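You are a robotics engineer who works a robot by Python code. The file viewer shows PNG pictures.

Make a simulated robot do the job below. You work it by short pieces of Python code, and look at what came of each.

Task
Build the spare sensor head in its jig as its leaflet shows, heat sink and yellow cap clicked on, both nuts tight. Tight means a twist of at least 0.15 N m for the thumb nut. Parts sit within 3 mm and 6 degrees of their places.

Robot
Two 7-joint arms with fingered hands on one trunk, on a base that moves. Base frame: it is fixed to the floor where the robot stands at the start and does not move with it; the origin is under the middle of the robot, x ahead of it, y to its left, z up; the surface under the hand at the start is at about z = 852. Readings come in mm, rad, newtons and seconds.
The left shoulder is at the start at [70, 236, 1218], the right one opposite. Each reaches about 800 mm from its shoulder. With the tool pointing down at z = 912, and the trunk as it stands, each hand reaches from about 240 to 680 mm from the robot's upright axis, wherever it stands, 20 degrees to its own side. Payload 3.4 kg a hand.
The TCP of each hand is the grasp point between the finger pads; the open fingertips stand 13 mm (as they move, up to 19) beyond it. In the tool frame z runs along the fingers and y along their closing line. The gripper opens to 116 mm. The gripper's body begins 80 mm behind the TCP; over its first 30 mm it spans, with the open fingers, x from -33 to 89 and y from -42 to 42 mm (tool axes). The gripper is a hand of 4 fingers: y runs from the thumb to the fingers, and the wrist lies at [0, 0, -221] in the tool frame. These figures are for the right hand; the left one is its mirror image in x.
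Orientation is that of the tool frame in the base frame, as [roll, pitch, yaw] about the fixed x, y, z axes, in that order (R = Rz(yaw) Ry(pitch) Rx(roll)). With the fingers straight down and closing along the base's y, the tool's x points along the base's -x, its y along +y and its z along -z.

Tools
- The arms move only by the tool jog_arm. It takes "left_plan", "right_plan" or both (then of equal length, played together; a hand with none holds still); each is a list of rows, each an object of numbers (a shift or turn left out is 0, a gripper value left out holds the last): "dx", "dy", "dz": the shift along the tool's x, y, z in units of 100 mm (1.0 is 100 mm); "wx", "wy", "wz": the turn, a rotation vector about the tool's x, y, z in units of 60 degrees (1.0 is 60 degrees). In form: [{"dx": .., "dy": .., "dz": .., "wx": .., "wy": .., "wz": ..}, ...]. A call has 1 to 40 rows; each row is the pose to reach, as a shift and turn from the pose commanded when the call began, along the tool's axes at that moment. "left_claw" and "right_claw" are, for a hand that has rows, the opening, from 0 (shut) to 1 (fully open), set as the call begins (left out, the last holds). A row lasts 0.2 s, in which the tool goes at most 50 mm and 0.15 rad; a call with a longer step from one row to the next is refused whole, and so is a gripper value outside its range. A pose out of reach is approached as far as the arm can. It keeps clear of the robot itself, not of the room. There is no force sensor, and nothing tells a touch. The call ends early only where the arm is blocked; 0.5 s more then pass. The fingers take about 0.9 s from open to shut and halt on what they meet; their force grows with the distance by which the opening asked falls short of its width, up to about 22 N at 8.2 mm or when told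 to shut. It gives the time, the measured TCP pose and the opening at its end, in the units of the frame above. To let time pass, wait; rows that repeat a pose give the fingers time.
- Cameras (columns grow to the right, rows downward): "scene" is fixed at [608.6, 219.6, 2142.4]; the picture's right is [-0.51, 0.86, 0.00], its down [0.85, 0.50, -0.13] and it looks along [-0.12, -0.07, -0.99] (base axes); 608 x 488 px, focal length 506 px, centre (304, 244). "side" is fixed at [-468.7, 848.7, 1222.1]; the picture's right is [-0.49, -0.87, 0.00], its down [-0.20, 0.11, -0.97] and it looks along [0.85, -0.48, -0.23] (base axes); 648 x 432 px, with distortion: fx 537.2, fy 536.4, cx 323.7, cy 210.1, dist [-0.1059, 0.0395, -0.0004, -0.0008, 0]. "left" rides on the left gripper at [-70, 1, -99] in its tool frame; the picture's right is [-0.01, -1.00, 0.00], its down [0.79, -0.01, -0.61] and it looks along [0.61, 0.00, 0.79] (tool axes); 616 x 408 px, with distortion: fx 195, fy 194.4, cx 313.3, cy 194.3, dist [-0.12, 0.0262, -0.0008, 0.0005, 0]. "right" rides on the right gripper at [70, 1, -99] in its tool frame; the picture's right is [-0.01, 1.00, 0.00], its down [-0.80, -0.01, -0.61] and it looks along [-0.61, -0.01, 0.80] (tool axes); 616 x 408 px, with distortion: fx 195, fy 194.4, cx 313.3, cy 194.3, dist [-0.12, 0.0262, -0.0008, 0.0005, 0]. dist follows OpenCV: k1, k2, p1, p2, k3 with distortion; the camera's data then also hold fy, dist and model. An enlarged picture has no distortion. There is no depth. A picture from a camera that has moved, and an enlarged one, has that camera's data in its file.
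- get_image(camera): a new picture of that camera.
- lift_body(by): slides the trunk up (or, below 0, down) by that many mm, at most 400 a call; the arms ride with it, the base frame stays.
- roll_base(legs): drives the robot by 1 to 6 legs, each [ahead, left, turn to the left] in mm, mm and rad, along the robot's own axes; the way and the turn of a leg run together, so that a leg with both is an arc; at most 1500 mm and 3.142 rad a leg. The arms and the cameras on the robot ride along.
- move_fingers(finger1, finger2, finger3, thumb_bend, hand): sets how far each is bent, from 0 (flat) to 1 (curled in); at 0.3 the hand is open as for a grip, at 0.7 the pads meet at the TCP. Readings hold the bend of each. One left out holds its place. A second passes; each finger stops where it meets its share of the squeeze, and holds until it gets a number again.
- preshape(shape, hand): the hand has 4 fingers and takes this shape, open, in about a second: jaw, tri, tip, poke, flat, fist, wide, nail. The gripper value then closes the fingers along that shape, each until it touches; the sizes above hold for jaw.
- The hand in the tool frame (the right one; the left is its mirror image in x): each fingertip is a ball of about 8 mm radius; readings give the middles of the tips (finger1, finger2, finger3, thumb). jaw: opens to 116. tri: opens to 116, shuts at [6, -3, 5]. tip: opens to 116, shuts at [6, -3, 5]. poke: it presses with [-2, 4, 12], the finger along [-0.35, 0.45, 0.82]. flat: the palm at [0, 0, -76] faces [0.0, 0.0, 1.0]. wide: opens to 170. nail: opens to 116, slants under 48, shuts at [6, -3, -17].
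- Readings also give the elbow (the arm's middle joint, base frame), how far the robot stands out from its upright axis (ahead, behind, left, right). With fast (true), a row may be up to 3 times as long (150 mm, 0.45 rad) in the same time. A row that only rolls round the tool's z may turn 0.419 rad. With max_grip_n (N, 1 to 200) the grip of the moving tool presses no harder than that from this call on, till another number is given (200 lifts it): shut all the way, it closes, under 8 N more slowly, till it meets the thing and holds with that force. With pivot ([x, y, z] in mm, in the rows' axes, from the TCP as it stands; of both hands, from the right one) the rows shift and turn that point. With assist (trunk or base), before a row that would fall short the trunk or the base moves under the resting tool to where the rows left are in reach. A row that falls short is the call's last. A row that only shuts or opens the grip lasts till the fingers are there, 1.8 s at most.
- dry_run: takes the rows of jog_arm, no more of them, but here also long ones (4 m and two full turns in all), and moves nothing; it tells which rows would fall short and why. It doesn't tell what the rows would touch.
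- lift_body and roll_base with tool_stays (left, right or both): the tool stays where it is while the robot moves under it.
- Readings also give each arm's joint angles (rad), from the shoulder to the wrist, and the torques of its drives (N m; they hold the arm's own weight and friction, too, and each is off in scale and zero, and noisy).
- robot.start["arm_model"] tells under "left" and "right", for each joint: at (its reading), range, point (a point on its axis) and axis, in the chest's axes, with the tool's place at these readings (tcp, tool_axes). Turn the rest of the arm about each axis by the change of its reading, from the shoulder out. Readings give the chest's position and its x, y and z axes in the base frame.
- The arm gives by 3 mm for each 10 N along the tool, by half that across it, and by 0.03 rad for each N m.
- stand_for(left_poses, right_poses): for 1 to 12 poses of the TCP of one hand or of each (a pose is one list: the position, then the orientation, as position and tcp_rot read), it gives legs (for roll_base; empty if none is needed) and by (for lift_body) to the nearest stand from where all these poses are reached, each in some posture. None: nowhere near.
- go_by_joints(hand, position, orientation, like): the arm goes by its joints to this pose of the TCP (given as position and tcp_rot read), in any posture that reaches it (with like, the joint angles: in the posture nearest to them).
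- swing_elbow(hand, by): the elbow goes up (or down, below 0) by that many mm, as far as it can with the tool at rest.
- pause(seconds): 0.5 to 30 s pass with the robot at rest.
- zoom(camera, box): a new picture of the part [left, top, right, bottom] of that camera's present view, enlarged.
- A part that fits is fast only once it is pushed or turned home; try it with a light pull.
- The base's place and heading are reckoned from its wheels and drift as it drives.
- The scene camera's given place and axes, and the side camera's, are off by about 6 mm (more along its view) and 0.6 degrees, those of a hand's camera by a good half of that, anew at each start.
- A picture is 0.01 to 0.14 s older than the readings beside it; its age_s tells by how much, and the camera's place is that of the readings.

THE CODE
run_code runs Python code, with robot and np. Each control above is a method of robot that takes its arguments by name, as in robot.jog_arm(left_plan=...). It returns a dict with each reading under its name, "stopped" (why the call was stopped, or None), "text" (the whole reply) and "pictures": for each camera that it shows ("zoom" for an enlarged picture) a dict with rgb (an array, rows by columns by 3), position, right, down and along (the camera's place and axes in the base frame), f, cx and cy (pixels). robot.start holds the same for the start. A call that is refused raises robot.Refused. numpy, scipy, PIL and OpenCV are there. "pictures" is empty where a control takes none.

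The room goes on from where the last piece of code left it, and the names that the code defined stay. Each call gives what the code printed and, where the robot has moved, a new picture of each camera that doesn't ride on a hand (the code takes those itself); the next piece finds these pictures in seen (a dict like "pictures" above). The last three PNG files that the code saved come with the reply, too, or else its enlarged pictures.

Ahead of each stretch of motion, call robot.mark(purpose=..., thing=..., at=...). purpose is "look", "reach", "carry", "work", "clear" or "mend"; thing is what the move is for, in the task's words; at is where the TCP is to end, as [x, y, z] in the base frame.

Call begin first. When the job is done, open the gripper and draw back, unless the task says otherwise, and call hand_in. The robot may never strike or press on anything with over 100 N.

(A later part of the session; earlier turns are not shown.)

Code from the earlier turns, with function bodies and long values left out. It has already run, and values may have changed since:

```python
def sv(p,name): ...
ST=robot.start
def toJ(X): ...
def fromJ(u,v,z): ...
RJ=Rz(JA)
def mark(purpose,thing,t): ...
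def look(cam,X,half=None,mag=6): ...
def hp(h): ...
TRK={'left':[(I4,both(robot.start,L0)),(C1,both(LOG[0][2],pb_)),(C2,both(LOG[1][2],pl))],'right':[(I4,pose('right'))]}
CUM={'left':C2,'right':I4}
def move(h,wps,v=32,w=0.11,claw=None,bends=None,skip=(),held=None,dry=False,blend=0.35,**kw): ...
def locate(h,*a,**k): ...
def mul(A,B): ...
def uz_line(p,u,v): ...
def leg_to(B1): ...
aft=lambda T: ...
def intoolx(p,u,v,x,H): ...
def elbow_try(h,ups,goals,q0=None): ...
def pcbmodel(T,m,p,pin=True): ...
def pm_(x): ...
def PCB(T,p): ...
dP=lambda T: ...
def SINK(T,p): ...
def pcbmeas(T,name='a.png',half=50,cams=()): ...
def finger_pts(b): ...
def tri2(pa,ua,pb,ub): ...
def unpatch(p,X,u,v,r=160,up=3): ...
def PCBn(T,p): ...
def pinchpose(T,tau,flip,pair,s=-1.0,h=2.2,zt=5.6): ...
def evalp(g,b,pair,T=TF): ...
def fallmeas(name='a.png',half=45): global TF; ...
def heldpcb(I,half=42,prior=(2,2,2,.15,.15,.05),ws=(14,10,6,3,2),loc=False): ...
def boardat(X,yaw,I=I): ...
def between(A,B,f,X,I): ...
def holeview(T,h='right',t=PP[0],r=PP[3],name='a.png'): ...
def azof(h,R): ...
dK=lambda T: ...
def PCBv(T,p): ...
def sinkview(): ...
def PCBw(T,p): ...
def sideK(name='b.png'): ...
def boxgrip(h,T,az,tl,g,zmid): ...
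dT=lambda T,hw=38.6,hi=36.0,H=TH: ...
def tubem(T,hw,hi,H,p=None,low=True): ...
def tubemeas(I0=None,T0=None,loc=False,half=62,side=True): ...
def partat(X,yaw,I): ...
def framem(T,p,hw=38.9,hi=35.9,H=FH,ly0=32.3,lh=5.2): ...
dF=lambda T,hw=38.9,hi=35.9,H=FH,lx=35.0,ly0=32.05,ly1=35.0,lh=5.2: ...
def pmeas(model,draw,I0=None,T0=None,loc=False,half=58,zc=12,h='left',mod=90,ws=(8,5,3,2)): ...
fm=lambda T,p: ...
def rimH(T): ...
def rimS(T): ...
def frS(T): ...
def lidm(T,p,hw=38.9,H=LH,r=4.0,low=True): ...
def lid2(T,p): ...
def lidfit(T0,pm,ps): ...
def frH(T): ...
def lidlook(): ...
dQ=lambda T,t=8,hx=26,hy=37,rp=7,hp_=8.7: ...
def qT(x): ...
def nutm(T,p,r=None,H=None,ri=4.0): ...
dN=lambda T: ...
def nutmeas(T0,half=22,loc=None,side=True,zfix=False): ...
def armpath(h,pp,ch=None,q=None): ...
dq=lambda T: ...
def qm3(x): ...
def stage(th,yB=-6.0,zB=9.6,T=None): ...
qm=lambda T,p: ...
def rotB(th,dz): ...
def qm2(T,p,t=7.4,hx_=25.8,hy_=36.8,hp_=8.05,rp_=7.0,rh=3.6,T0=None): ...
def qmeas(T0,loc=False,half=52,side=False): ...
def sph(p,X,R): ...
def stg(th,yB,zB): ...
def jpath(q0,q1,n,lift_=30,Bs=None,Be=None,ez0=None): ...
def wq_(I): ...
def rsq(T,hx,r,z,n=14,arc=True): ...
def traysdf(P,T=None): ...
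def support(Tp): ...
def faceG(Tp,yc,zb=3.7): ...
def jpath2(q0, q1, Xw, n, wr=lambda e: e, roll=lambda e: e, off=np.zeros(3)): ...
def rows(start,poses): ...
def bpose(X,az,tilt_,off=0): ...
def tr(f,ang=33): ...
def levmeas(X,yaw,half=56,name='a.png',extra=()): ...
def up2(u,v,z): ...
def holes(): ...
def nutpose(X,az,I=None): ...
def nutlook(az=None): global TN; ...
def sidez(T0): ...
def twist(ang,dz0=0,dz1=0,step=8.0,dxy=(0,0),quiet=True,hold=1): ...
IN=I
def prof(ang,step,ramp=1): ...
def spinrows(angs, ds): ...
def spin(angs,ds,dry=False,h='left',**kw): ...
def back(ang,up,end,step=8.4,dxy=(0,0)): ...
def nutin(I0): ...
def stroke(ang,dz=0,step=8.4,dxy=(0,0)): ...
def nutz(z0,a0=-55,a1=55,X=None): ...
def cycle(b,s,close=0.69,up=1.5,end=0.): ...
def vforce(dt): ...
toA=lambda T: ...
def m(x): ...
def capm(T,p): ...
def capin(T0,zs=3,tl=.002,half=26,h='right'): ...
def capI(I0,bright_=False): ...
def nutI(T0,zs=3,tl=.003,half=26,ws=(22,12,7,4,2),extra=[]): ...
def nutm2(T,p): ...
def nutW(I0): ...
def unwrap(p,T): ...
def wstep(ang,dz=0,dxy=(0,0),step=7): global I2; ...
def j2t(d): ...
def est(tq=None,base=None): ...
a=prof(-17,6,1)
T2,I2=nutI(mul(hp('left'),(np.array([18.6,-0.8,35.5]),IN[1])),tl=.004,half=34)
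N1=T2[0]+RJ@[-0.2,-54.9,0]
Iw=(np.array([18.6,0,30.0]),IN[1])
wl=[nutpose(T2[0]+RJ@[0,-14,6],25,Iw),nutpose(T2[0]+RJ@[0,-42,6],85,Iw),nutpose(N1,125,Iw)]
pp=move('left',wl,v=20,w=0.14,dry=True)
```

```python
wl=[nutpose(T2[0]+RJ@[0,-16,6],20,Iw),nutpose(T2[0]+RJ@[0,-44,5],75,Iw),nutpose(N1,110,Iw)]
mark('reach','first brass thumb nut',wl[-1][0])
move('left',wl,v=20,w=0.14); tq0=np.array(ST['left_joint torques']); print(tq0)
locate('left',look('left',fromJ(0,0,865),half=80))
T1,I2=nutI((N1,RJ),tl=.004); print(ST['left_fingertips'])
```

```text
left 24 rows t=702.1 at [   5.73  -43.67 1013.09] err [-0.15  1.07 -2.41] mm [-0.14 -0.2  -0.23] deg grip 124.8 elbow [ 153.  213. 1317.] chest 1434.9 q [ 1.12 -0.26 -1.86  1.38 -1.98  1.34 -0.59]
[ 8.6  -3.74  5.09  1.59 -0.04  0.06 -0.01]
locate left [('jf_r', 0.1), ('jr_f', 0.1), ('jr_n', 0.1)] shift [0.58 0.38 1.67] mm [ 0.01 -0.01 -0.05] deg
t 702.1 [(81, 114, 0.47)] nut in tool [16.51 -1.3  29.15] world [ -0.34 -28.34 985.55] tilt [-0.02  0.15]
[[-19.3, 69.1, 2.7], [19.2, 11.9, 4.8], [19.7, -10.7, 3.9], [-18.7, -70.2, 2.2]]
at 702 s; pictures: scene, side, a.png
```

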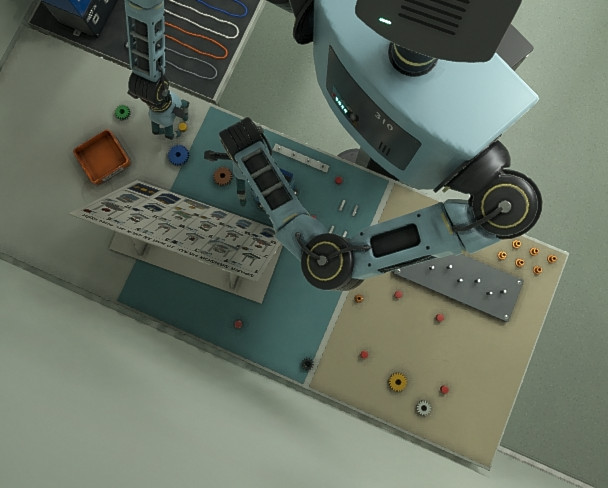

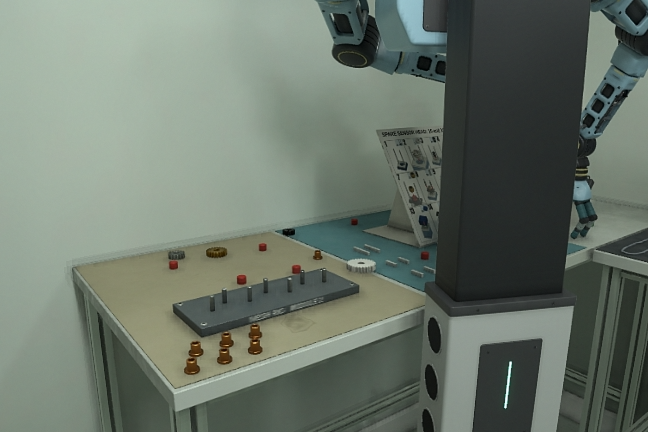

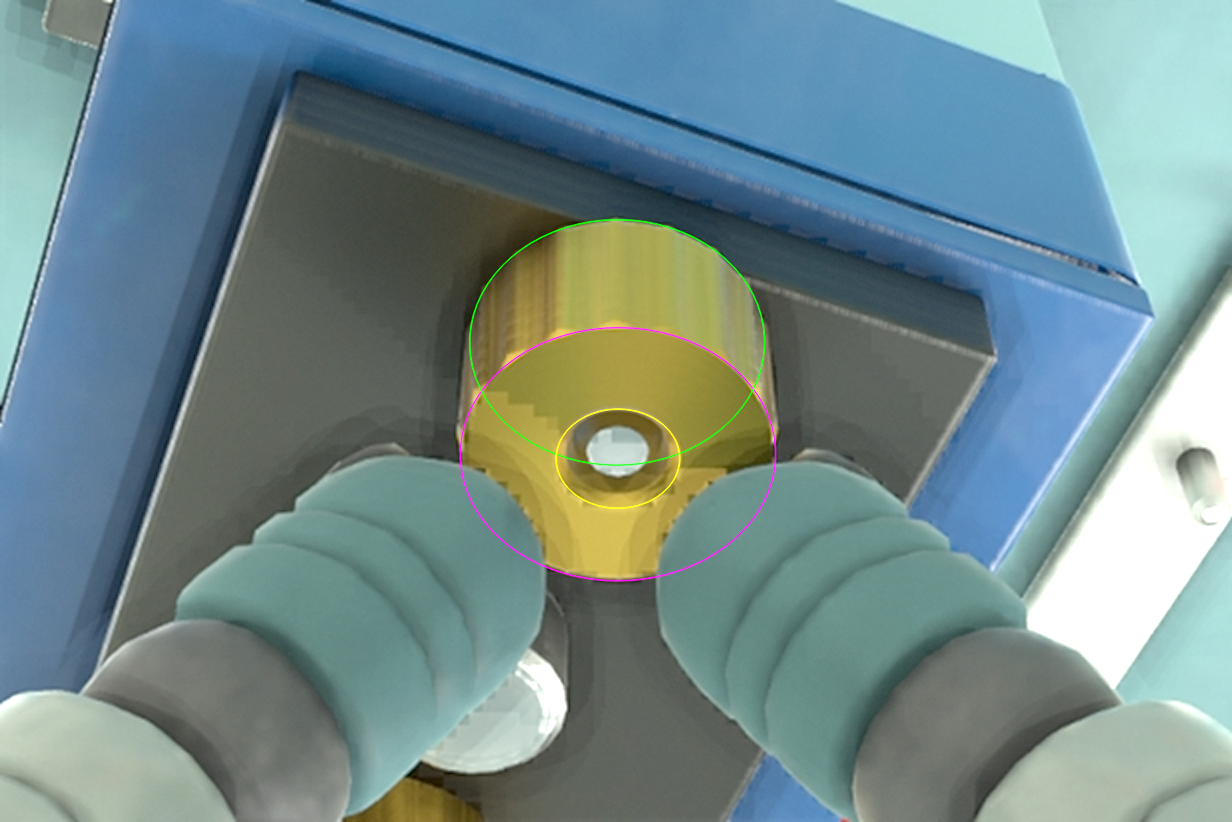

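```python
mark('work','first brass thumb nut',hp('left')[0]-[0,0,4]); tq0[6]=-0.045
PIV=np.array([18.4,-0.2,0.])
spin([0]*5,[[-1.9,-0.8,0.3],[-1.9,-0.8,2.5],[-1.9,-0.7,7],[-1.8,-0.5,13],[-1.6,-0.3,19]])
print(est(),ST['left_fingertips'][1:3]); I2=nutW([18.3,-0.2,25.5]); UW=[unwrap(nutW.p,nutW.T)]
```

```text
5 rows t 703.4 pivot [  -2.44  -29.57 1008.11] az 109.6 q [1.105, -0.286, -1.866, 1.319, -1.97, 1.33, -0.625] torq [1.54, 1.49, -4.11, -2.18, -0.39, -0.48, -0.04] [0.26, 0.67, 0.69, 0.26]
(array([ -0.9,  -0.1, -34.5]), -0.01) [[19.3, 12.2, 4.1], [18.5, -10.3, 3.6]]
t 703.4 [(55, 76, 0.45)] nut in tool [18.11  0.84 23.45]
at 703 s; pictures: scene, side, a.png
```

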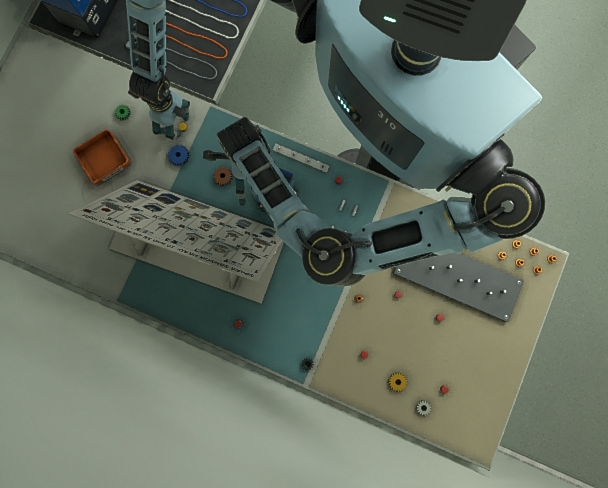

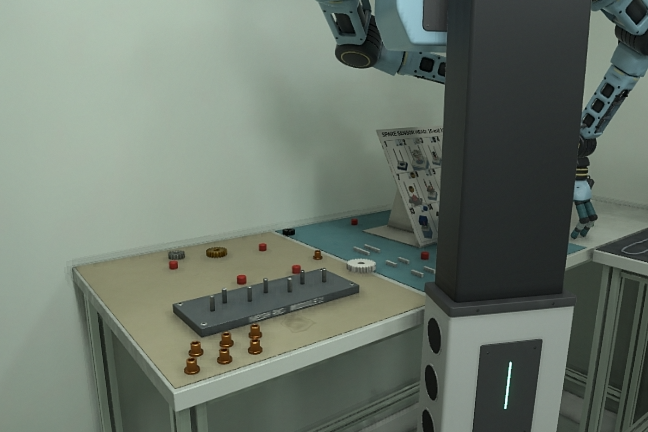

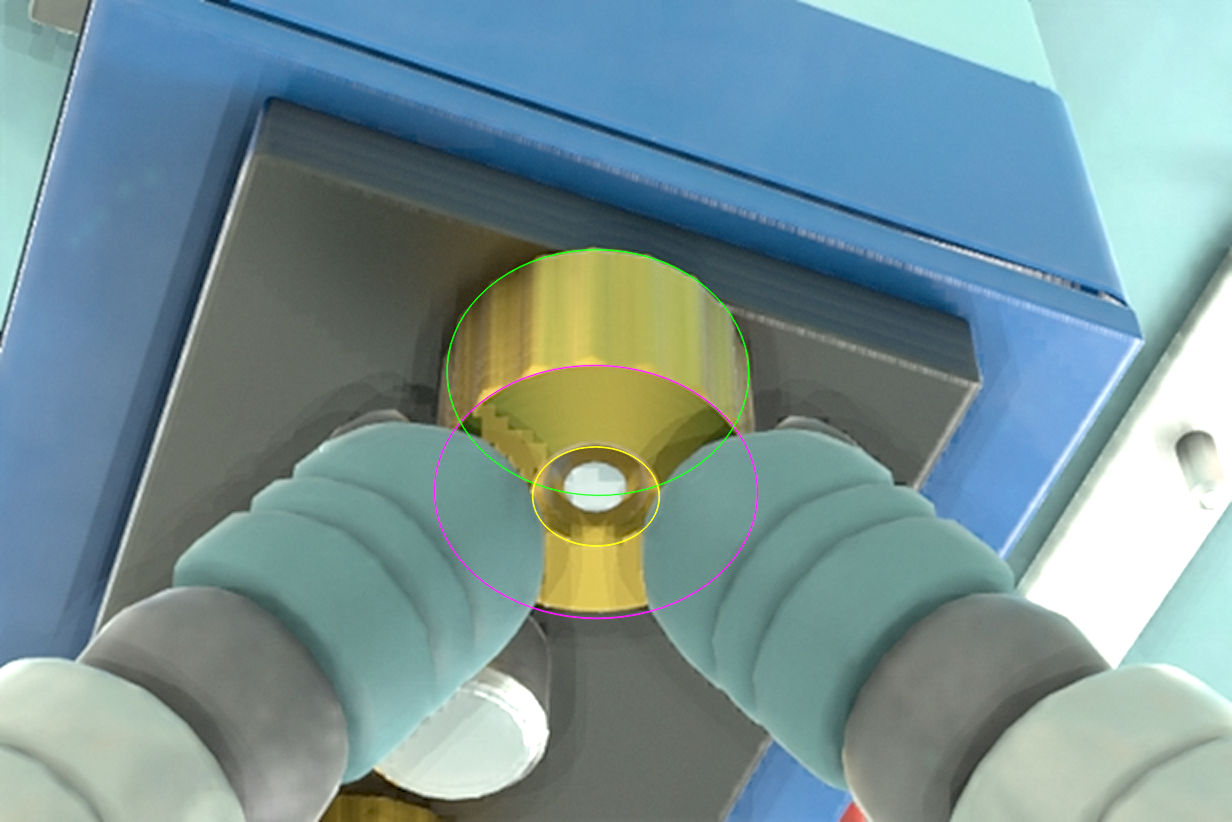

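```python
PIV=np.array([18.5,0.5,0.])
a=np.r_[0,prof(-27,6,1)]; spin(a,[[0,0.1,2.5]]+[[0,0.2,3.5]]*(len(a)-1))
print(est(),ST['left_fingertips'][1:3]); I2=nutW(I2[0]); UW.append(unwrap(nutW.p,nutW.T)); sv(np.vstack(UW[-4:]),'b.png')
```

```text
7 rows t 705.2 pivot [  -2.09  -29.52 1007.88] az 83.3 q [1.14, -0.337, -1.915, 1.293, -1.916, 1.309, -1.058] torq [-0.58, 2.56, -6.6, -1.7, -0.11, -1.11, -0.18] [0.26, 0.68, 0.69, 0.26]
(array([ -1.8,   0.2, -44.8]), -0.171) [[19.3, 12.2, 4.1], [19.6, -9.9, 3.7]]
t 705.2 [(48, 76, 0.48)] nut in tool [19.05  0.87 24.44]
at 705 s; pictures: scene, side, a.png, b.png
```

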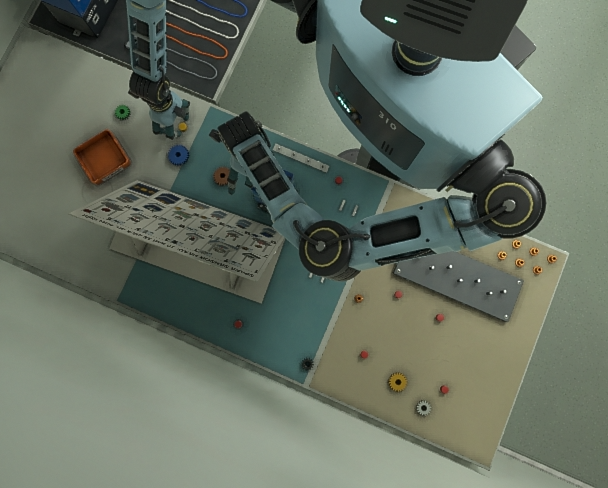

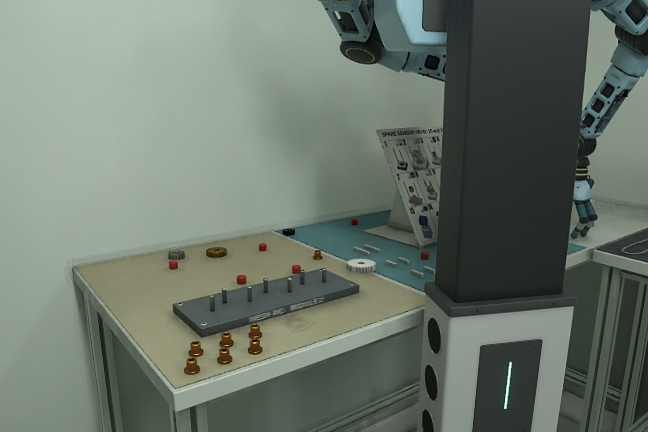

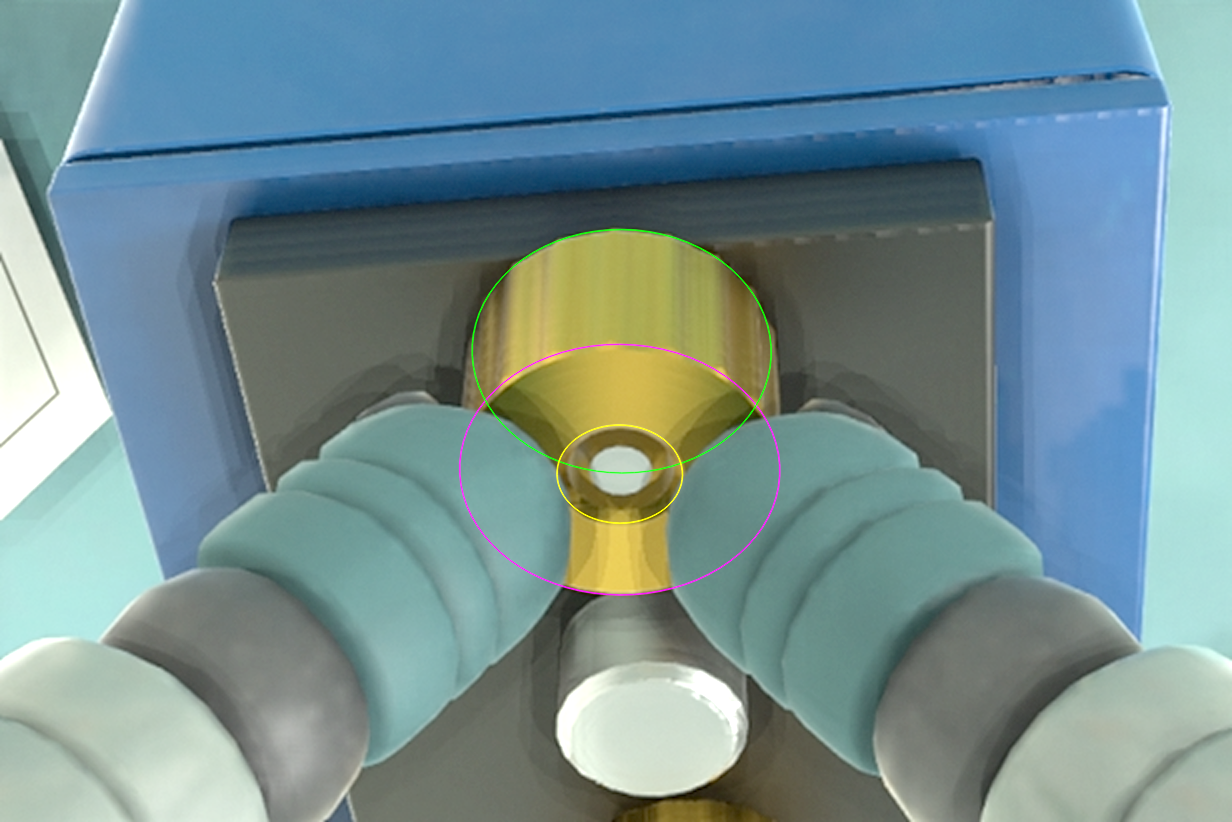

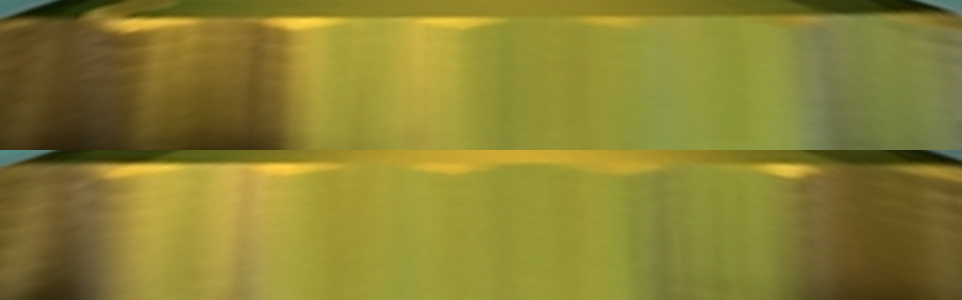

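```python
PIV=np.array([18.8,0.6,0.]); d=j2t([0.4,0,0]); wstep(23,dz=0.3,dxy=d[:2],step=6)
```

```text
5 rows t 706.7 pivot [  -1.69  -28.7  1008.24] az 60.1 q [1.175, -0.353, -1.955, 1.321, -1.89, 1.279, -1.412] torq [-0.7, 2.74, -6.86, -2.04, 0.16, -0.84, -0.29] [0.26, 0.68, 0.7, 0.26]
   F,T (array([ -0.4,   1.2, -45.4]), -0.26) [[19.3, 10.8, 2.8], [18.8, -8.7, 3.1]]
t 706.7 [(46, 76, 0.42)] nut in tool [19.44  0.67 24.89]
at 707 s; pictures: scene, side, a.png, b.png
```

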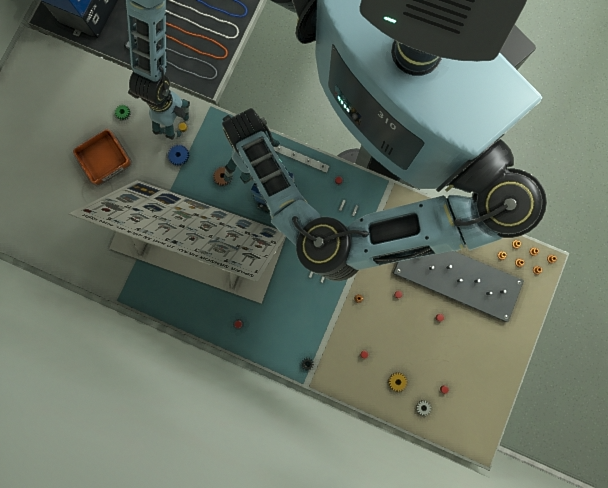

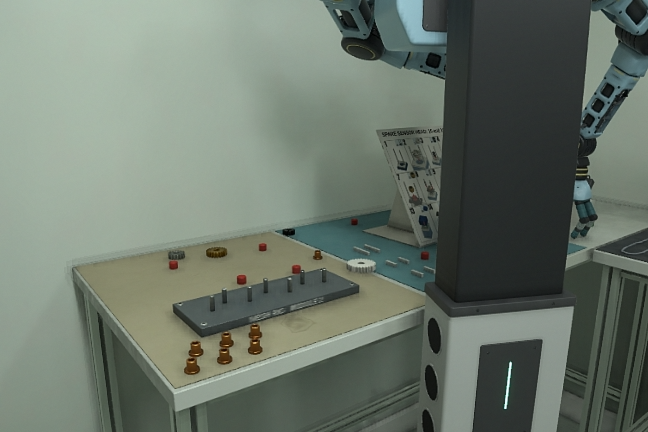

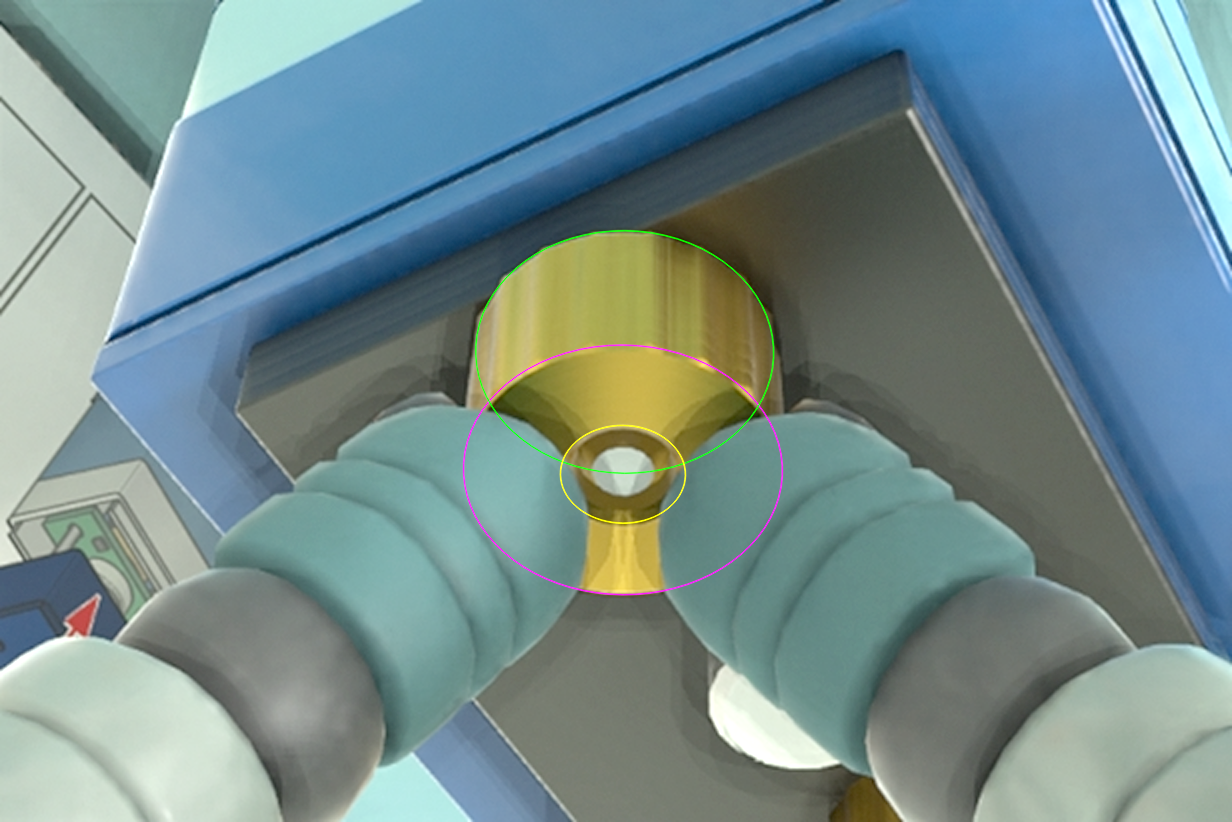

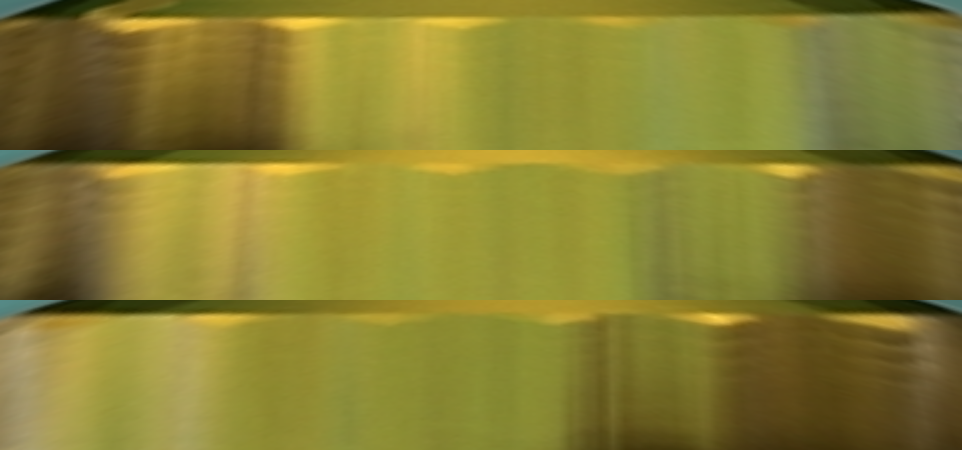

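```python
spin([0,0,0,0],[[0,0,-6],[0,0,-14],[0,0,-22],[0,0,-27]])
TRK['left']=[(CUM['left'],hp('left'))]
locate('left',look('left',fromJ(0,0,865),half=80))
T1,I2=nutI(mul(hp('left'),(np.array([18.8,0.5,33.5]),IN[1])),tl=.004,half=34); print(ST['left_fingertips'])
N2w=T1[0]+RJ@[0.0,55.3,0]; Iw=(np.array([18.5,0,30.5]),IN[1])
wl=[nutpose(T1[0]+RJ@[0,28,4],68,Iw),nutpose(N2w,75,Iw)]
mark('reach','second brass thumb nut',wl[-1][0])
move('left',wl,v=18,w=0.14); tq0=np.array(ST['left_joint torques']); print(tq0)
locate('left',look('left',fromJ(0,0,865),half=80))
T2,I2=nutI((N2w,RJ),tl=.004); print(ST['left_fingertips'])
```

```text
4 rows t 708.1 pivot [  -0.45  -27.28 1018.75] az 59.8 q [1.206, -0.319, -1.936, 1.393, -1.887, 1.281, -1.395] torq [7.65, -4.03, 5.15, 0.71, 0.06, -0.05, -0.07] [0.26, 0.68, 0.67, 0.26]
locate left [('jn_l', 0.1), ('jn_r', 0.1), ('jr_f', 0.1), ('jr_n', 0.1)] shift [ 1.02 -0.29  1.16] mm [-0.02 -0.04  0.07] deg
t 708.1 [(88, 114, 0.36)] nut in tool [17.54 -0.19 34.45] world [ -0.71 -28.41 985.45] tilt [ 0.08 -0.08]
[[-19.3, 69.1, 2.7], [18.8, 11.5, 4.7], [19.5, -11.9, 5.5], [-18.7, -70.2, 2.2]]
left 7 rows t=709.8 at [  -5.85    8.09 1014.13] err [-0.24 -0.97 -1.82] mm [-0.17 -0.22 -0.01] deg grip 124.8 elbow [ 185.  229. 1325.] chest 1433.0 q [ 1.2  -0.15 -1.95  1.66 -1.98  1.3  -1.02]
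[ 8.09 -2.59  5.    1.72  0.06  0.06 -0.01]
locate left [('jr_f', 0.1), ('jr_n', 0.1)] shift [1.   0.68 0.88] mm [ 0.01 -0.04 -0.02] deg
t 709.8 [(76, 114, 0.42)] nut in tool [19.05 -0.37 30.51] world [ -0.07  27.03 984.47] tilt [-0.02 -0.03]
[[-19.3, 69.1, 2.7], [18.8, 11.5, 4.7], [18.8, -10.3, 5.5], [-18.7, -70.2, 2.2]]
at 710 s; pictures: scene, side, a.png
```

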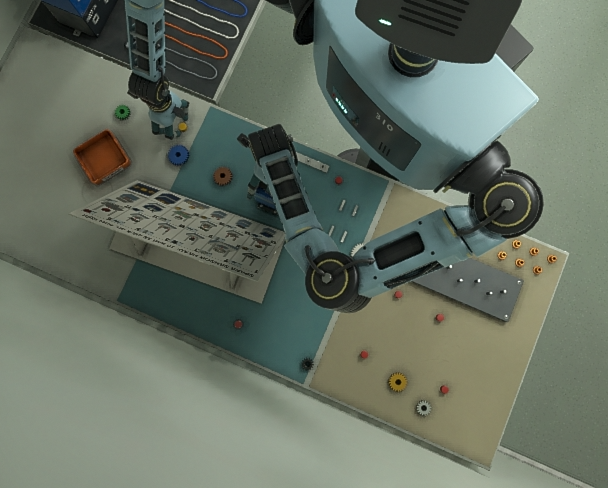

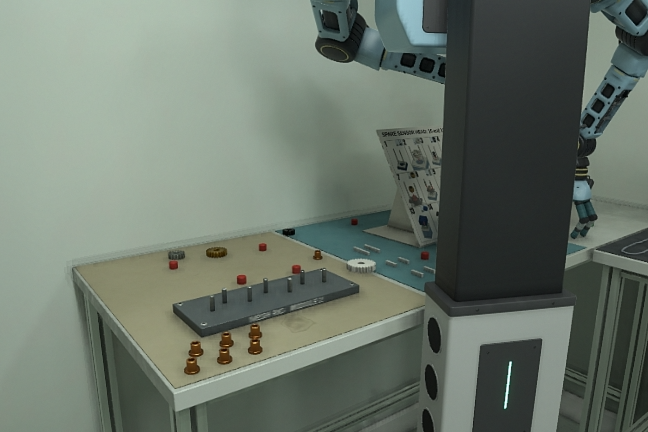

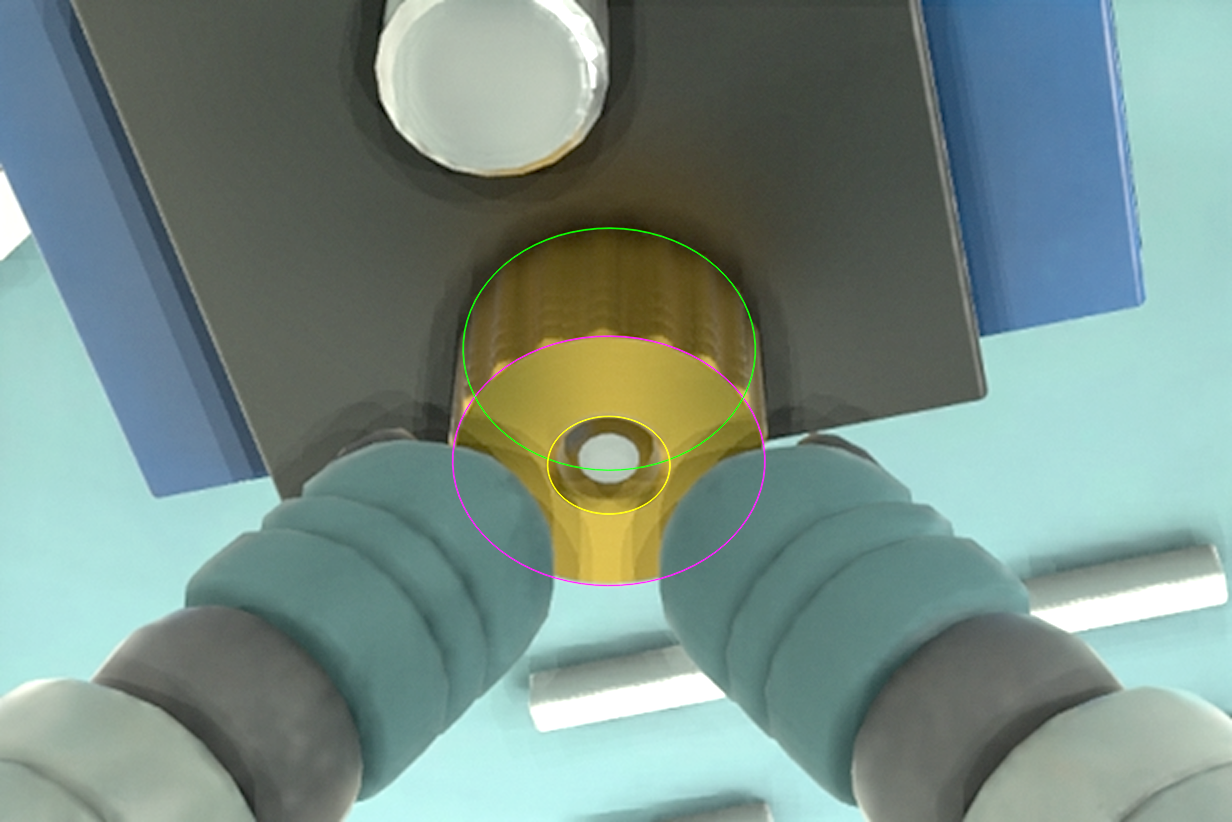

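```python
mark('work','second brass thumb nut',hp('left')[0]-[0,0,5]); tq0[6]=-0.045; UW=[unwrap(nutI.p,T2)]
PIV=np.array([18.8,-0.3,0.]); d=j2t([0.2,0.9,0])
spin([0,0,0,0,0,-2.5,-6],[[d[0]*s,d[1]*s,z] for s,z in ((.2,1.5),(.3,5),(.5,11),(.8,18),(1,23.5),(1,23.5),(1,23.5))])
print(est(),ST['left_fingertips'][1:3]); I2=nutW([18.7,-0.3,25.3]); UW.append(unwrap(nutW.p,nutW.T)); sv(np.vstack(UW[-4:]),'b.png')
```

```text
STOPPED: stopped in row 7 (left hand): the arm was blocked; the commanded pose is now the measured one
time_s: 712.0
left_position: [373.2, -2.6, 1009.8]
left_tcp_rot: [3.137, -0.026, 1.392]
left_grip_width: 124.8
left_shape: fingers
left_bend: [0.26, 0.68, 0.69, 0.26]
left_fingertips: [[-19.3, 69.1, 2.7], [19.0, 10.2, 5.4], [18.8, -10.5, 4.5], [-18.7, -70.2, 2.2]]
left_joint angles: [1.196, -0.187, -1.96, 1.606, -1.957, 1.316, -1.07]
left_joint torques: [6.57, -2.5, 3.77, 0.97, -0.12, -0.56, 0.01]
left_elbow: [528.8, 233.3, 1325.4]
right_position: [350.5, -339.8, 867.4]
right_tcp_rot: [3.142, 0.002, -1.442]
right_grip_width: 44.7
right_shape: fingers
right_bend: [0.55, 0.59, 0.59, 0.55]
right_
7 rows t 712.0 pivot [  -1.49   26.22 1010.48] az 72.9 q [1.196, -0.187, -1.96, 1.606, -1.957, 1.316, -1.07] torq [6.57, -2.5, 3.77, 0.97, -0.12, -0.56, 0.01] [0.26, 0.68, 0.69, 0.26]
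(array([-1.2, -1.8, -7.4]), 0.044) [[19.0, 10.2, 5.4], [18.8, -10.5, 4.5]]
t 712.0 [(47, 76, 0.5)] nut in tool [19.6  -0.11 27.23]
at 712 s; pictures: scene, side, a.png, b.png
```

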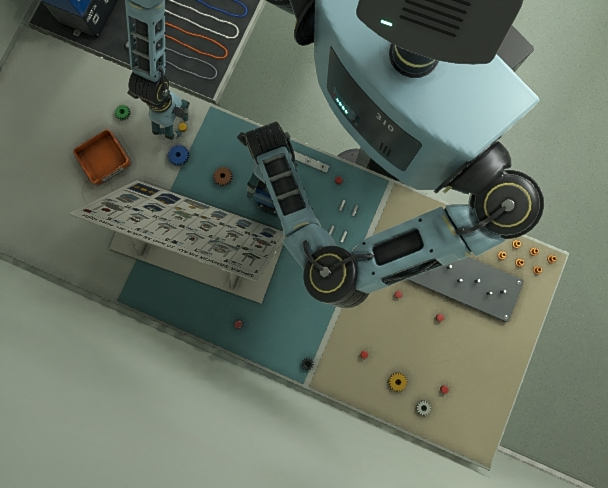

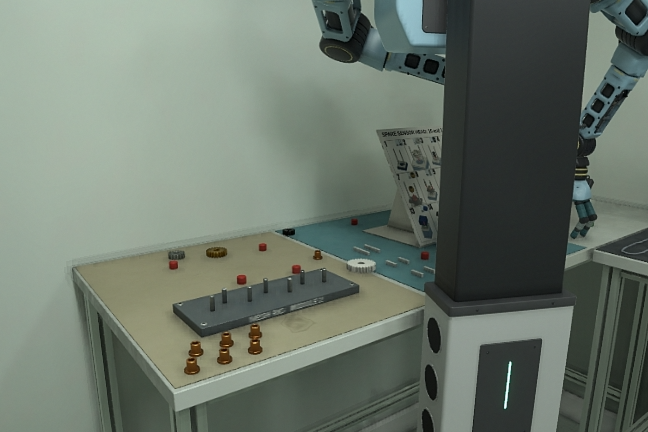

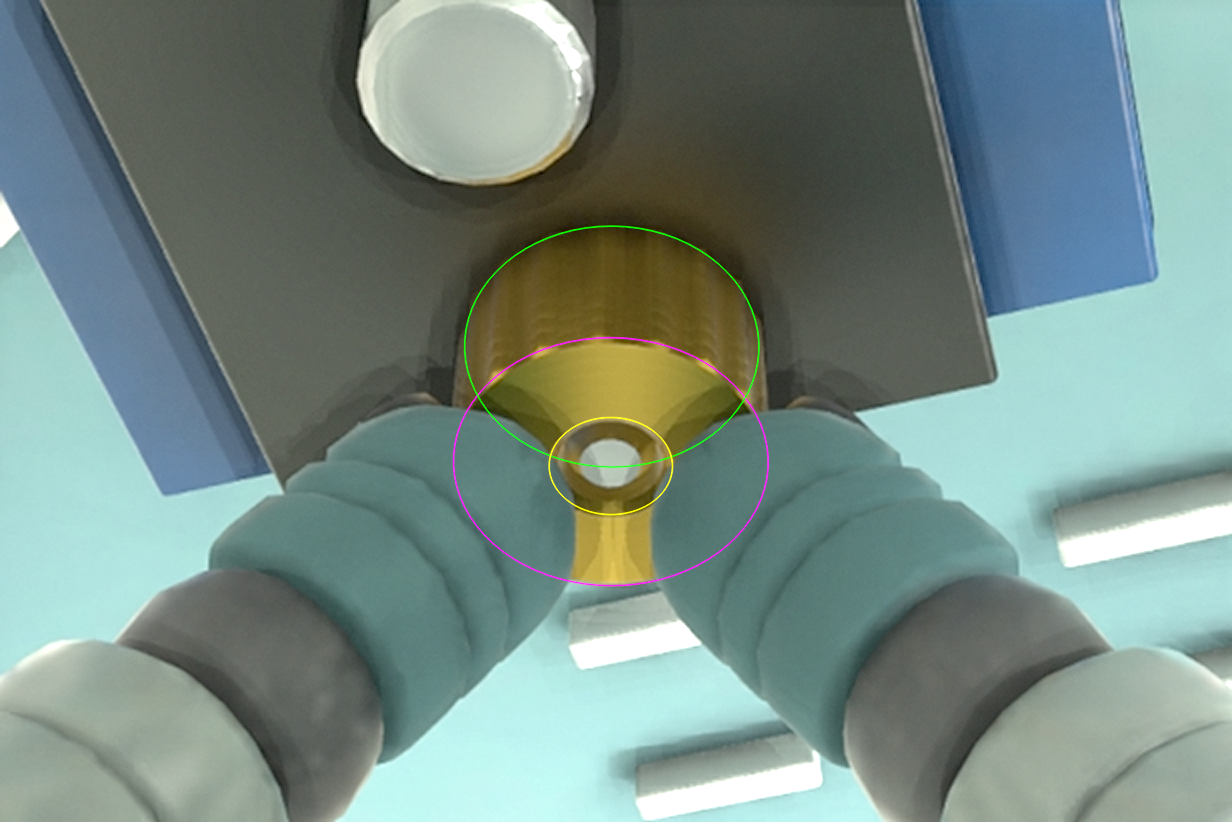

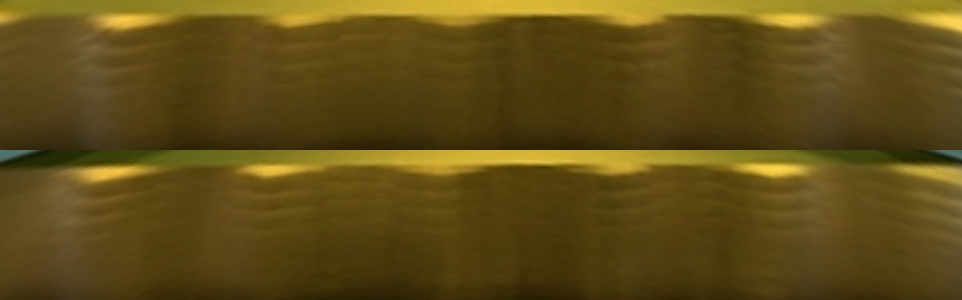

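```python
TRK['left']=[(CUM['left'],hp('left'))]
PIV=np.array([19.0,-0.1,0.]); d=j2t([0.3,0.9,0])
spin([0,0,0,-3,-7],[[d[0]*s,d[1]*s,z] for s,z in ((.4,5),(.8,11),(1,14.5),(1,14.5),(1,14.5))])
print(est(),ST['left_fingertips'][1:3]); I2=nutW([19,-0.2,25.5]); UW.append(unwrap(nutW.p,nutW.T)); sv(np.vstack(UW[-4:]),'b.png')
```

```text
5 rows t 713.5 pivot [  -3.31   27.03 1006.51] az 66.2 q [1.201, -0.199, -1.977, 1.593, -1.944, 1.299, -1.183] torq [3.54, 3.06, -4.44, -1.99, -0.52, -0.09, -0.2] [0.26, 0.64, 0.7, 0.26]
(array([  2.9,   1.3, -32.6]), -0.112) [[18.6, 16.1, 6.4], [19.9, -8.1, 2.0]]
t 713.5 [(43, 76, 0.43)] nut in tool [19.67  1.96 23.35]
at 714 s; pictures: scene, side, a.png, b.png
```

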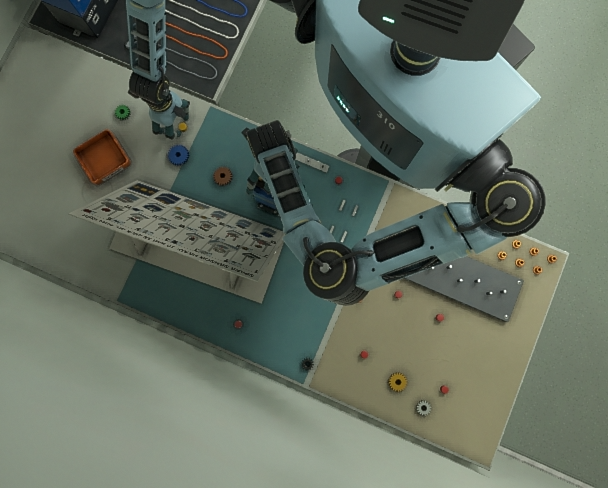

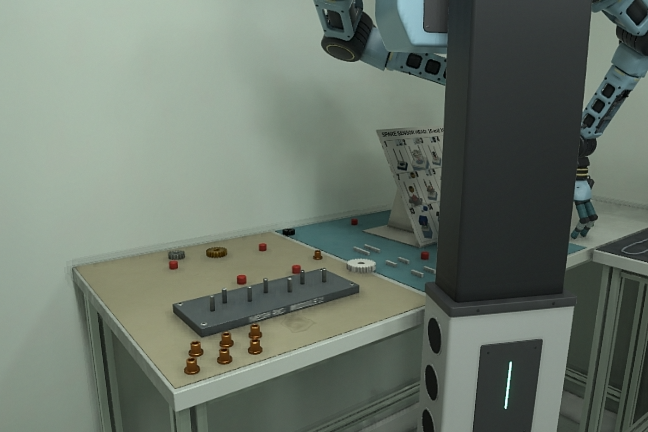

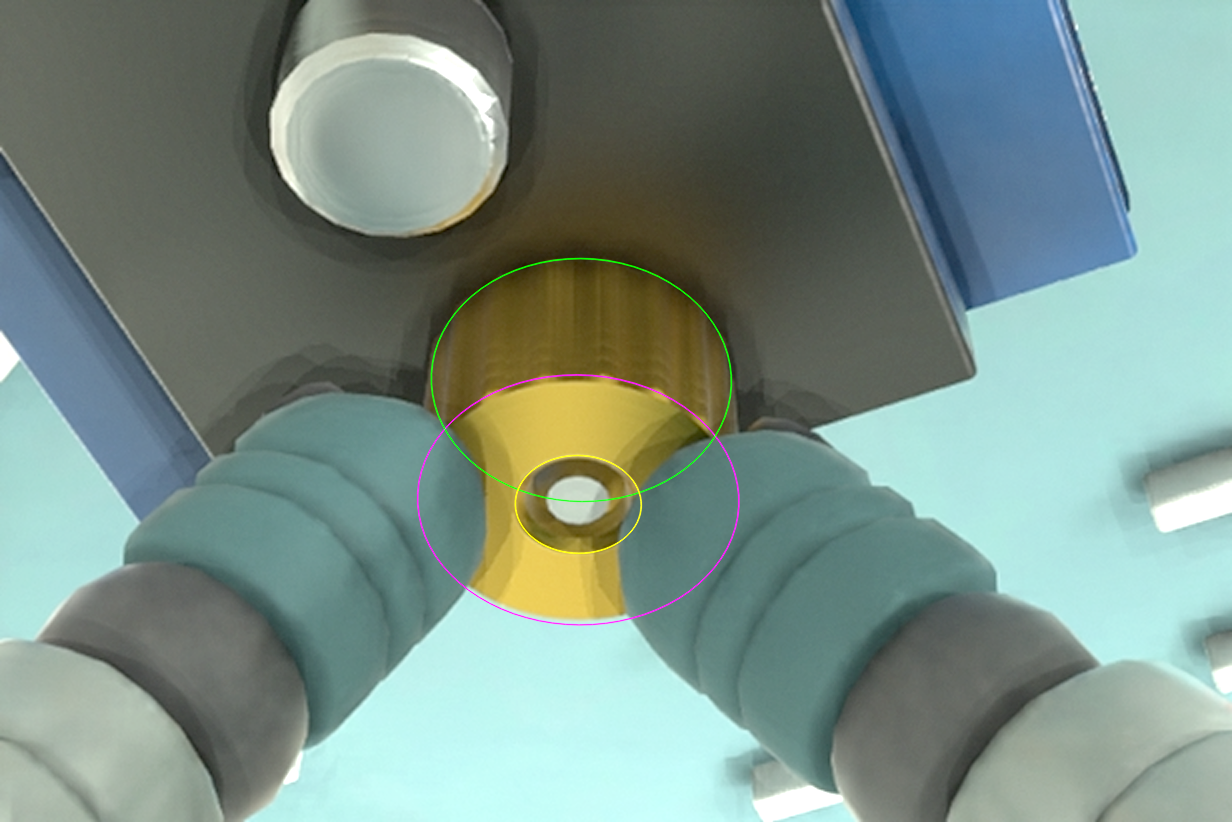

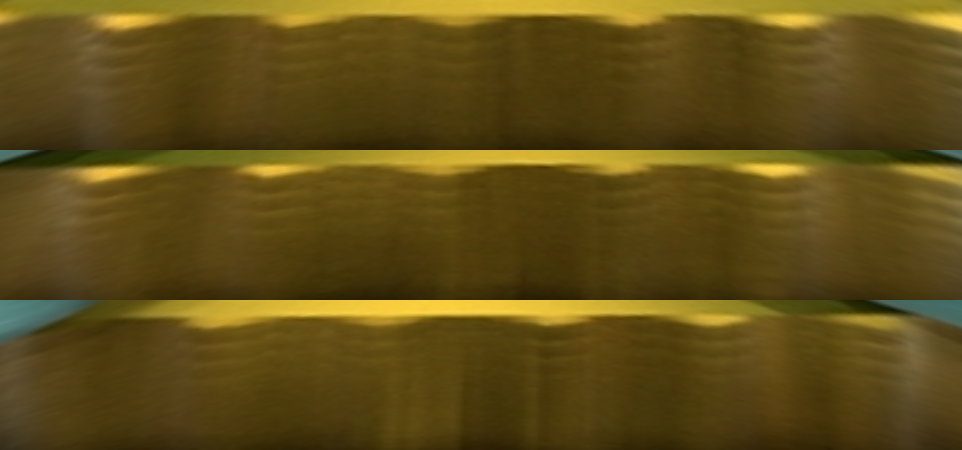

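```python
PIV=np.array([19.5,1.8,0.]); d=j2t([-0.6,-0.2,0]); wstep(7,dz=0.8,dxy=d[:2],step=4)
```

```text
3 rows t 714.7 pivot [  -1.86   24.86 1006.95] az 59.1 q [1.213, -0.209, -1.991, 1.595, -1.932, 1.288, -1.293] torq [2.55, 3.12, -5.05, -1.94, 0.07, 0.24, -0.18] [0.26, 0.64, 0.71, 0.26]
   F,T (array([  2.8,   3.9, -33. ]), -0.124) [[18.6, 16.1, 6.4], [19.9, -8.1, 2.0]]
t 714.7 [(46, 76, 0.43)] nut in tool [20.81  1.71 23.09]
at 715 s; pictures: scene, side, a.png, b.png
```

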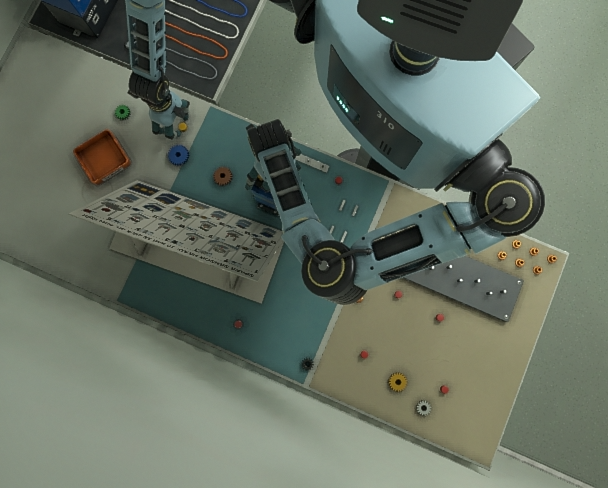

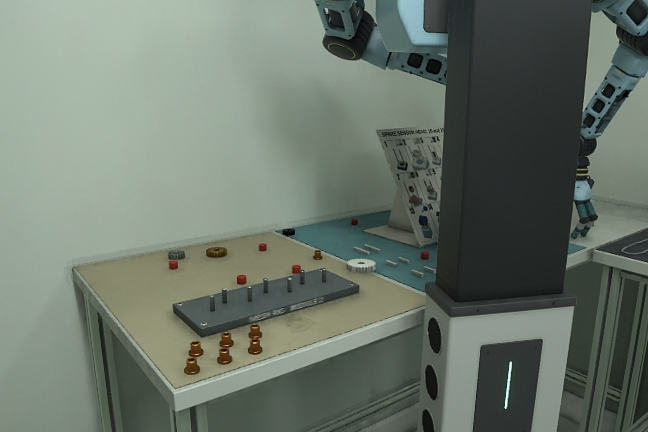

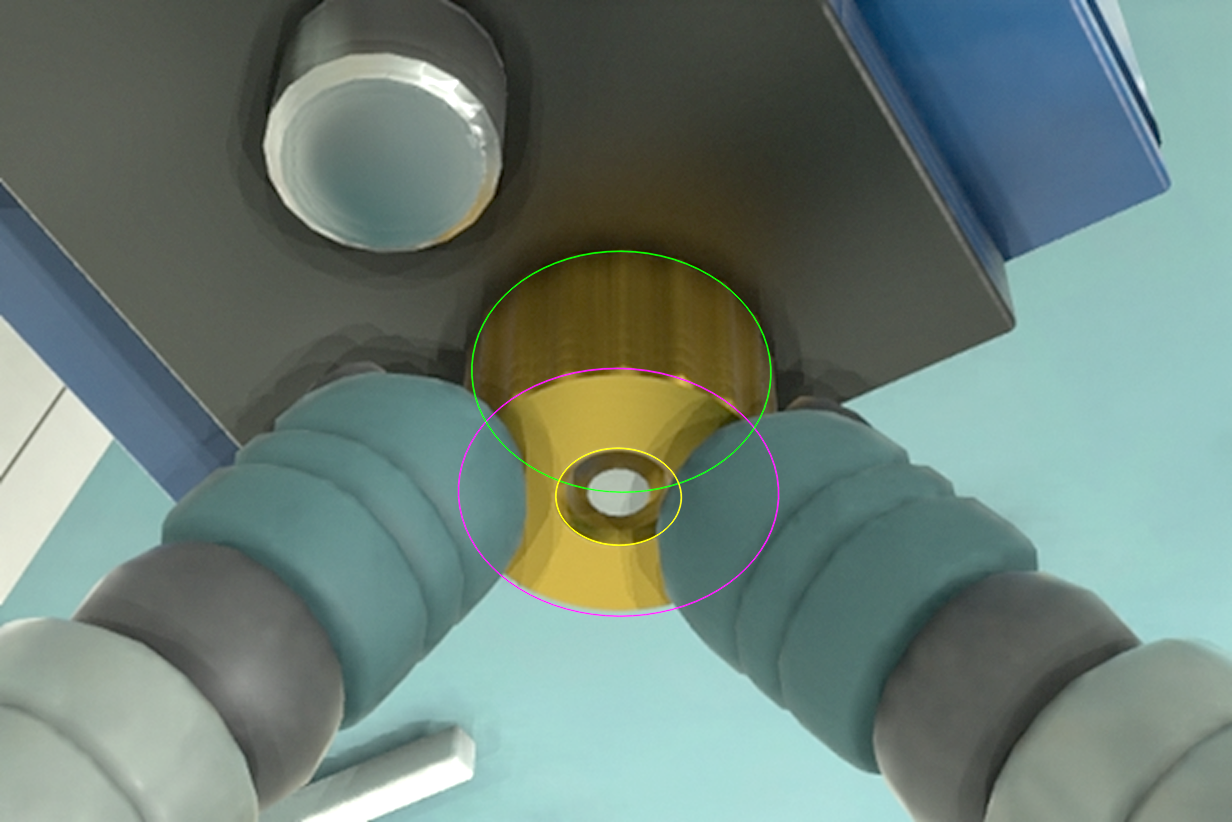

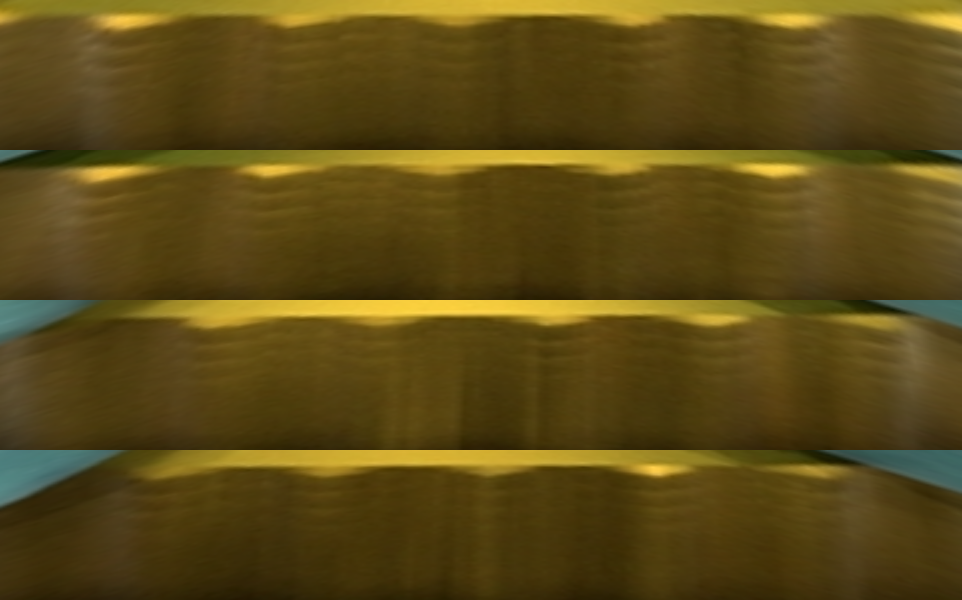

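```python
mark('mend','second brass thumb nut',hp('left')[0]+[0,0,8])
spin([0,0,0],[[0,0,-6],[0,0,-14],[0,0,-20]])
TRK['left']=[(CUM['left'],hp('left'))]
T2,I2=nutI(mul(hp('left'),(np.array([20,0.8,30.0]),IN[1])),tl=.03); print(ST['left_fingertips'])
g=nutpose(T2[0],66,(np.array([18.5,-0.1,28.5]),IN[1])); move('left',[g],v=6,w=0.1); tq0=np.array(ST['left_joint torques']); tq0[6]=-0.045
T2,I2=nutI((T2[0],RJ),tl=.004); UW=[unwrap(nutI.p,T2)]
```

```text
3 rows t 716.1 pivot [   1.2    25.36 1016.18] az 59.0 q [1.236, -0.192, -1.977, 1.639, -1.93, 1.295, -1.279] torq [7.66, -3.36, 5.25, 1.04, 0.04, -0.04, -0.06] [0.26, 0.68, 0.68, 0.26]
t 716.1 [(82, 114, 0.43)] nut in tool [18.22  0.21 31.55] world [ -0.5   25.79 984.61] tilt [ 0.17 -0.36]
[[-19.3, 69.1, 2.7], [19.1, 9.5, 4.5], [19.1, -10.8, 4.9], [-18.7, -70.2, 2.2]]
left 4 rows t=717.6 at [  -8.16   10.52 1011.95] err [-0.43  1.63 -1.15] mm [ 0.02  0.05 -0.19] deg grip 124.8 elbow [ 189.  228. 1333.] chest 1433.2 q [ 1.22 -0.16 -1.98  1.65 -1.96  1.28 -1.17]
t 717.6 [(75, 114, 0.45)] nut in tool [18.31  0.   27.48] world [ -0.68  27.24 984.48] tilt [-0.   -0.01]
at 718 s; pictures: scene, side, a.png
```

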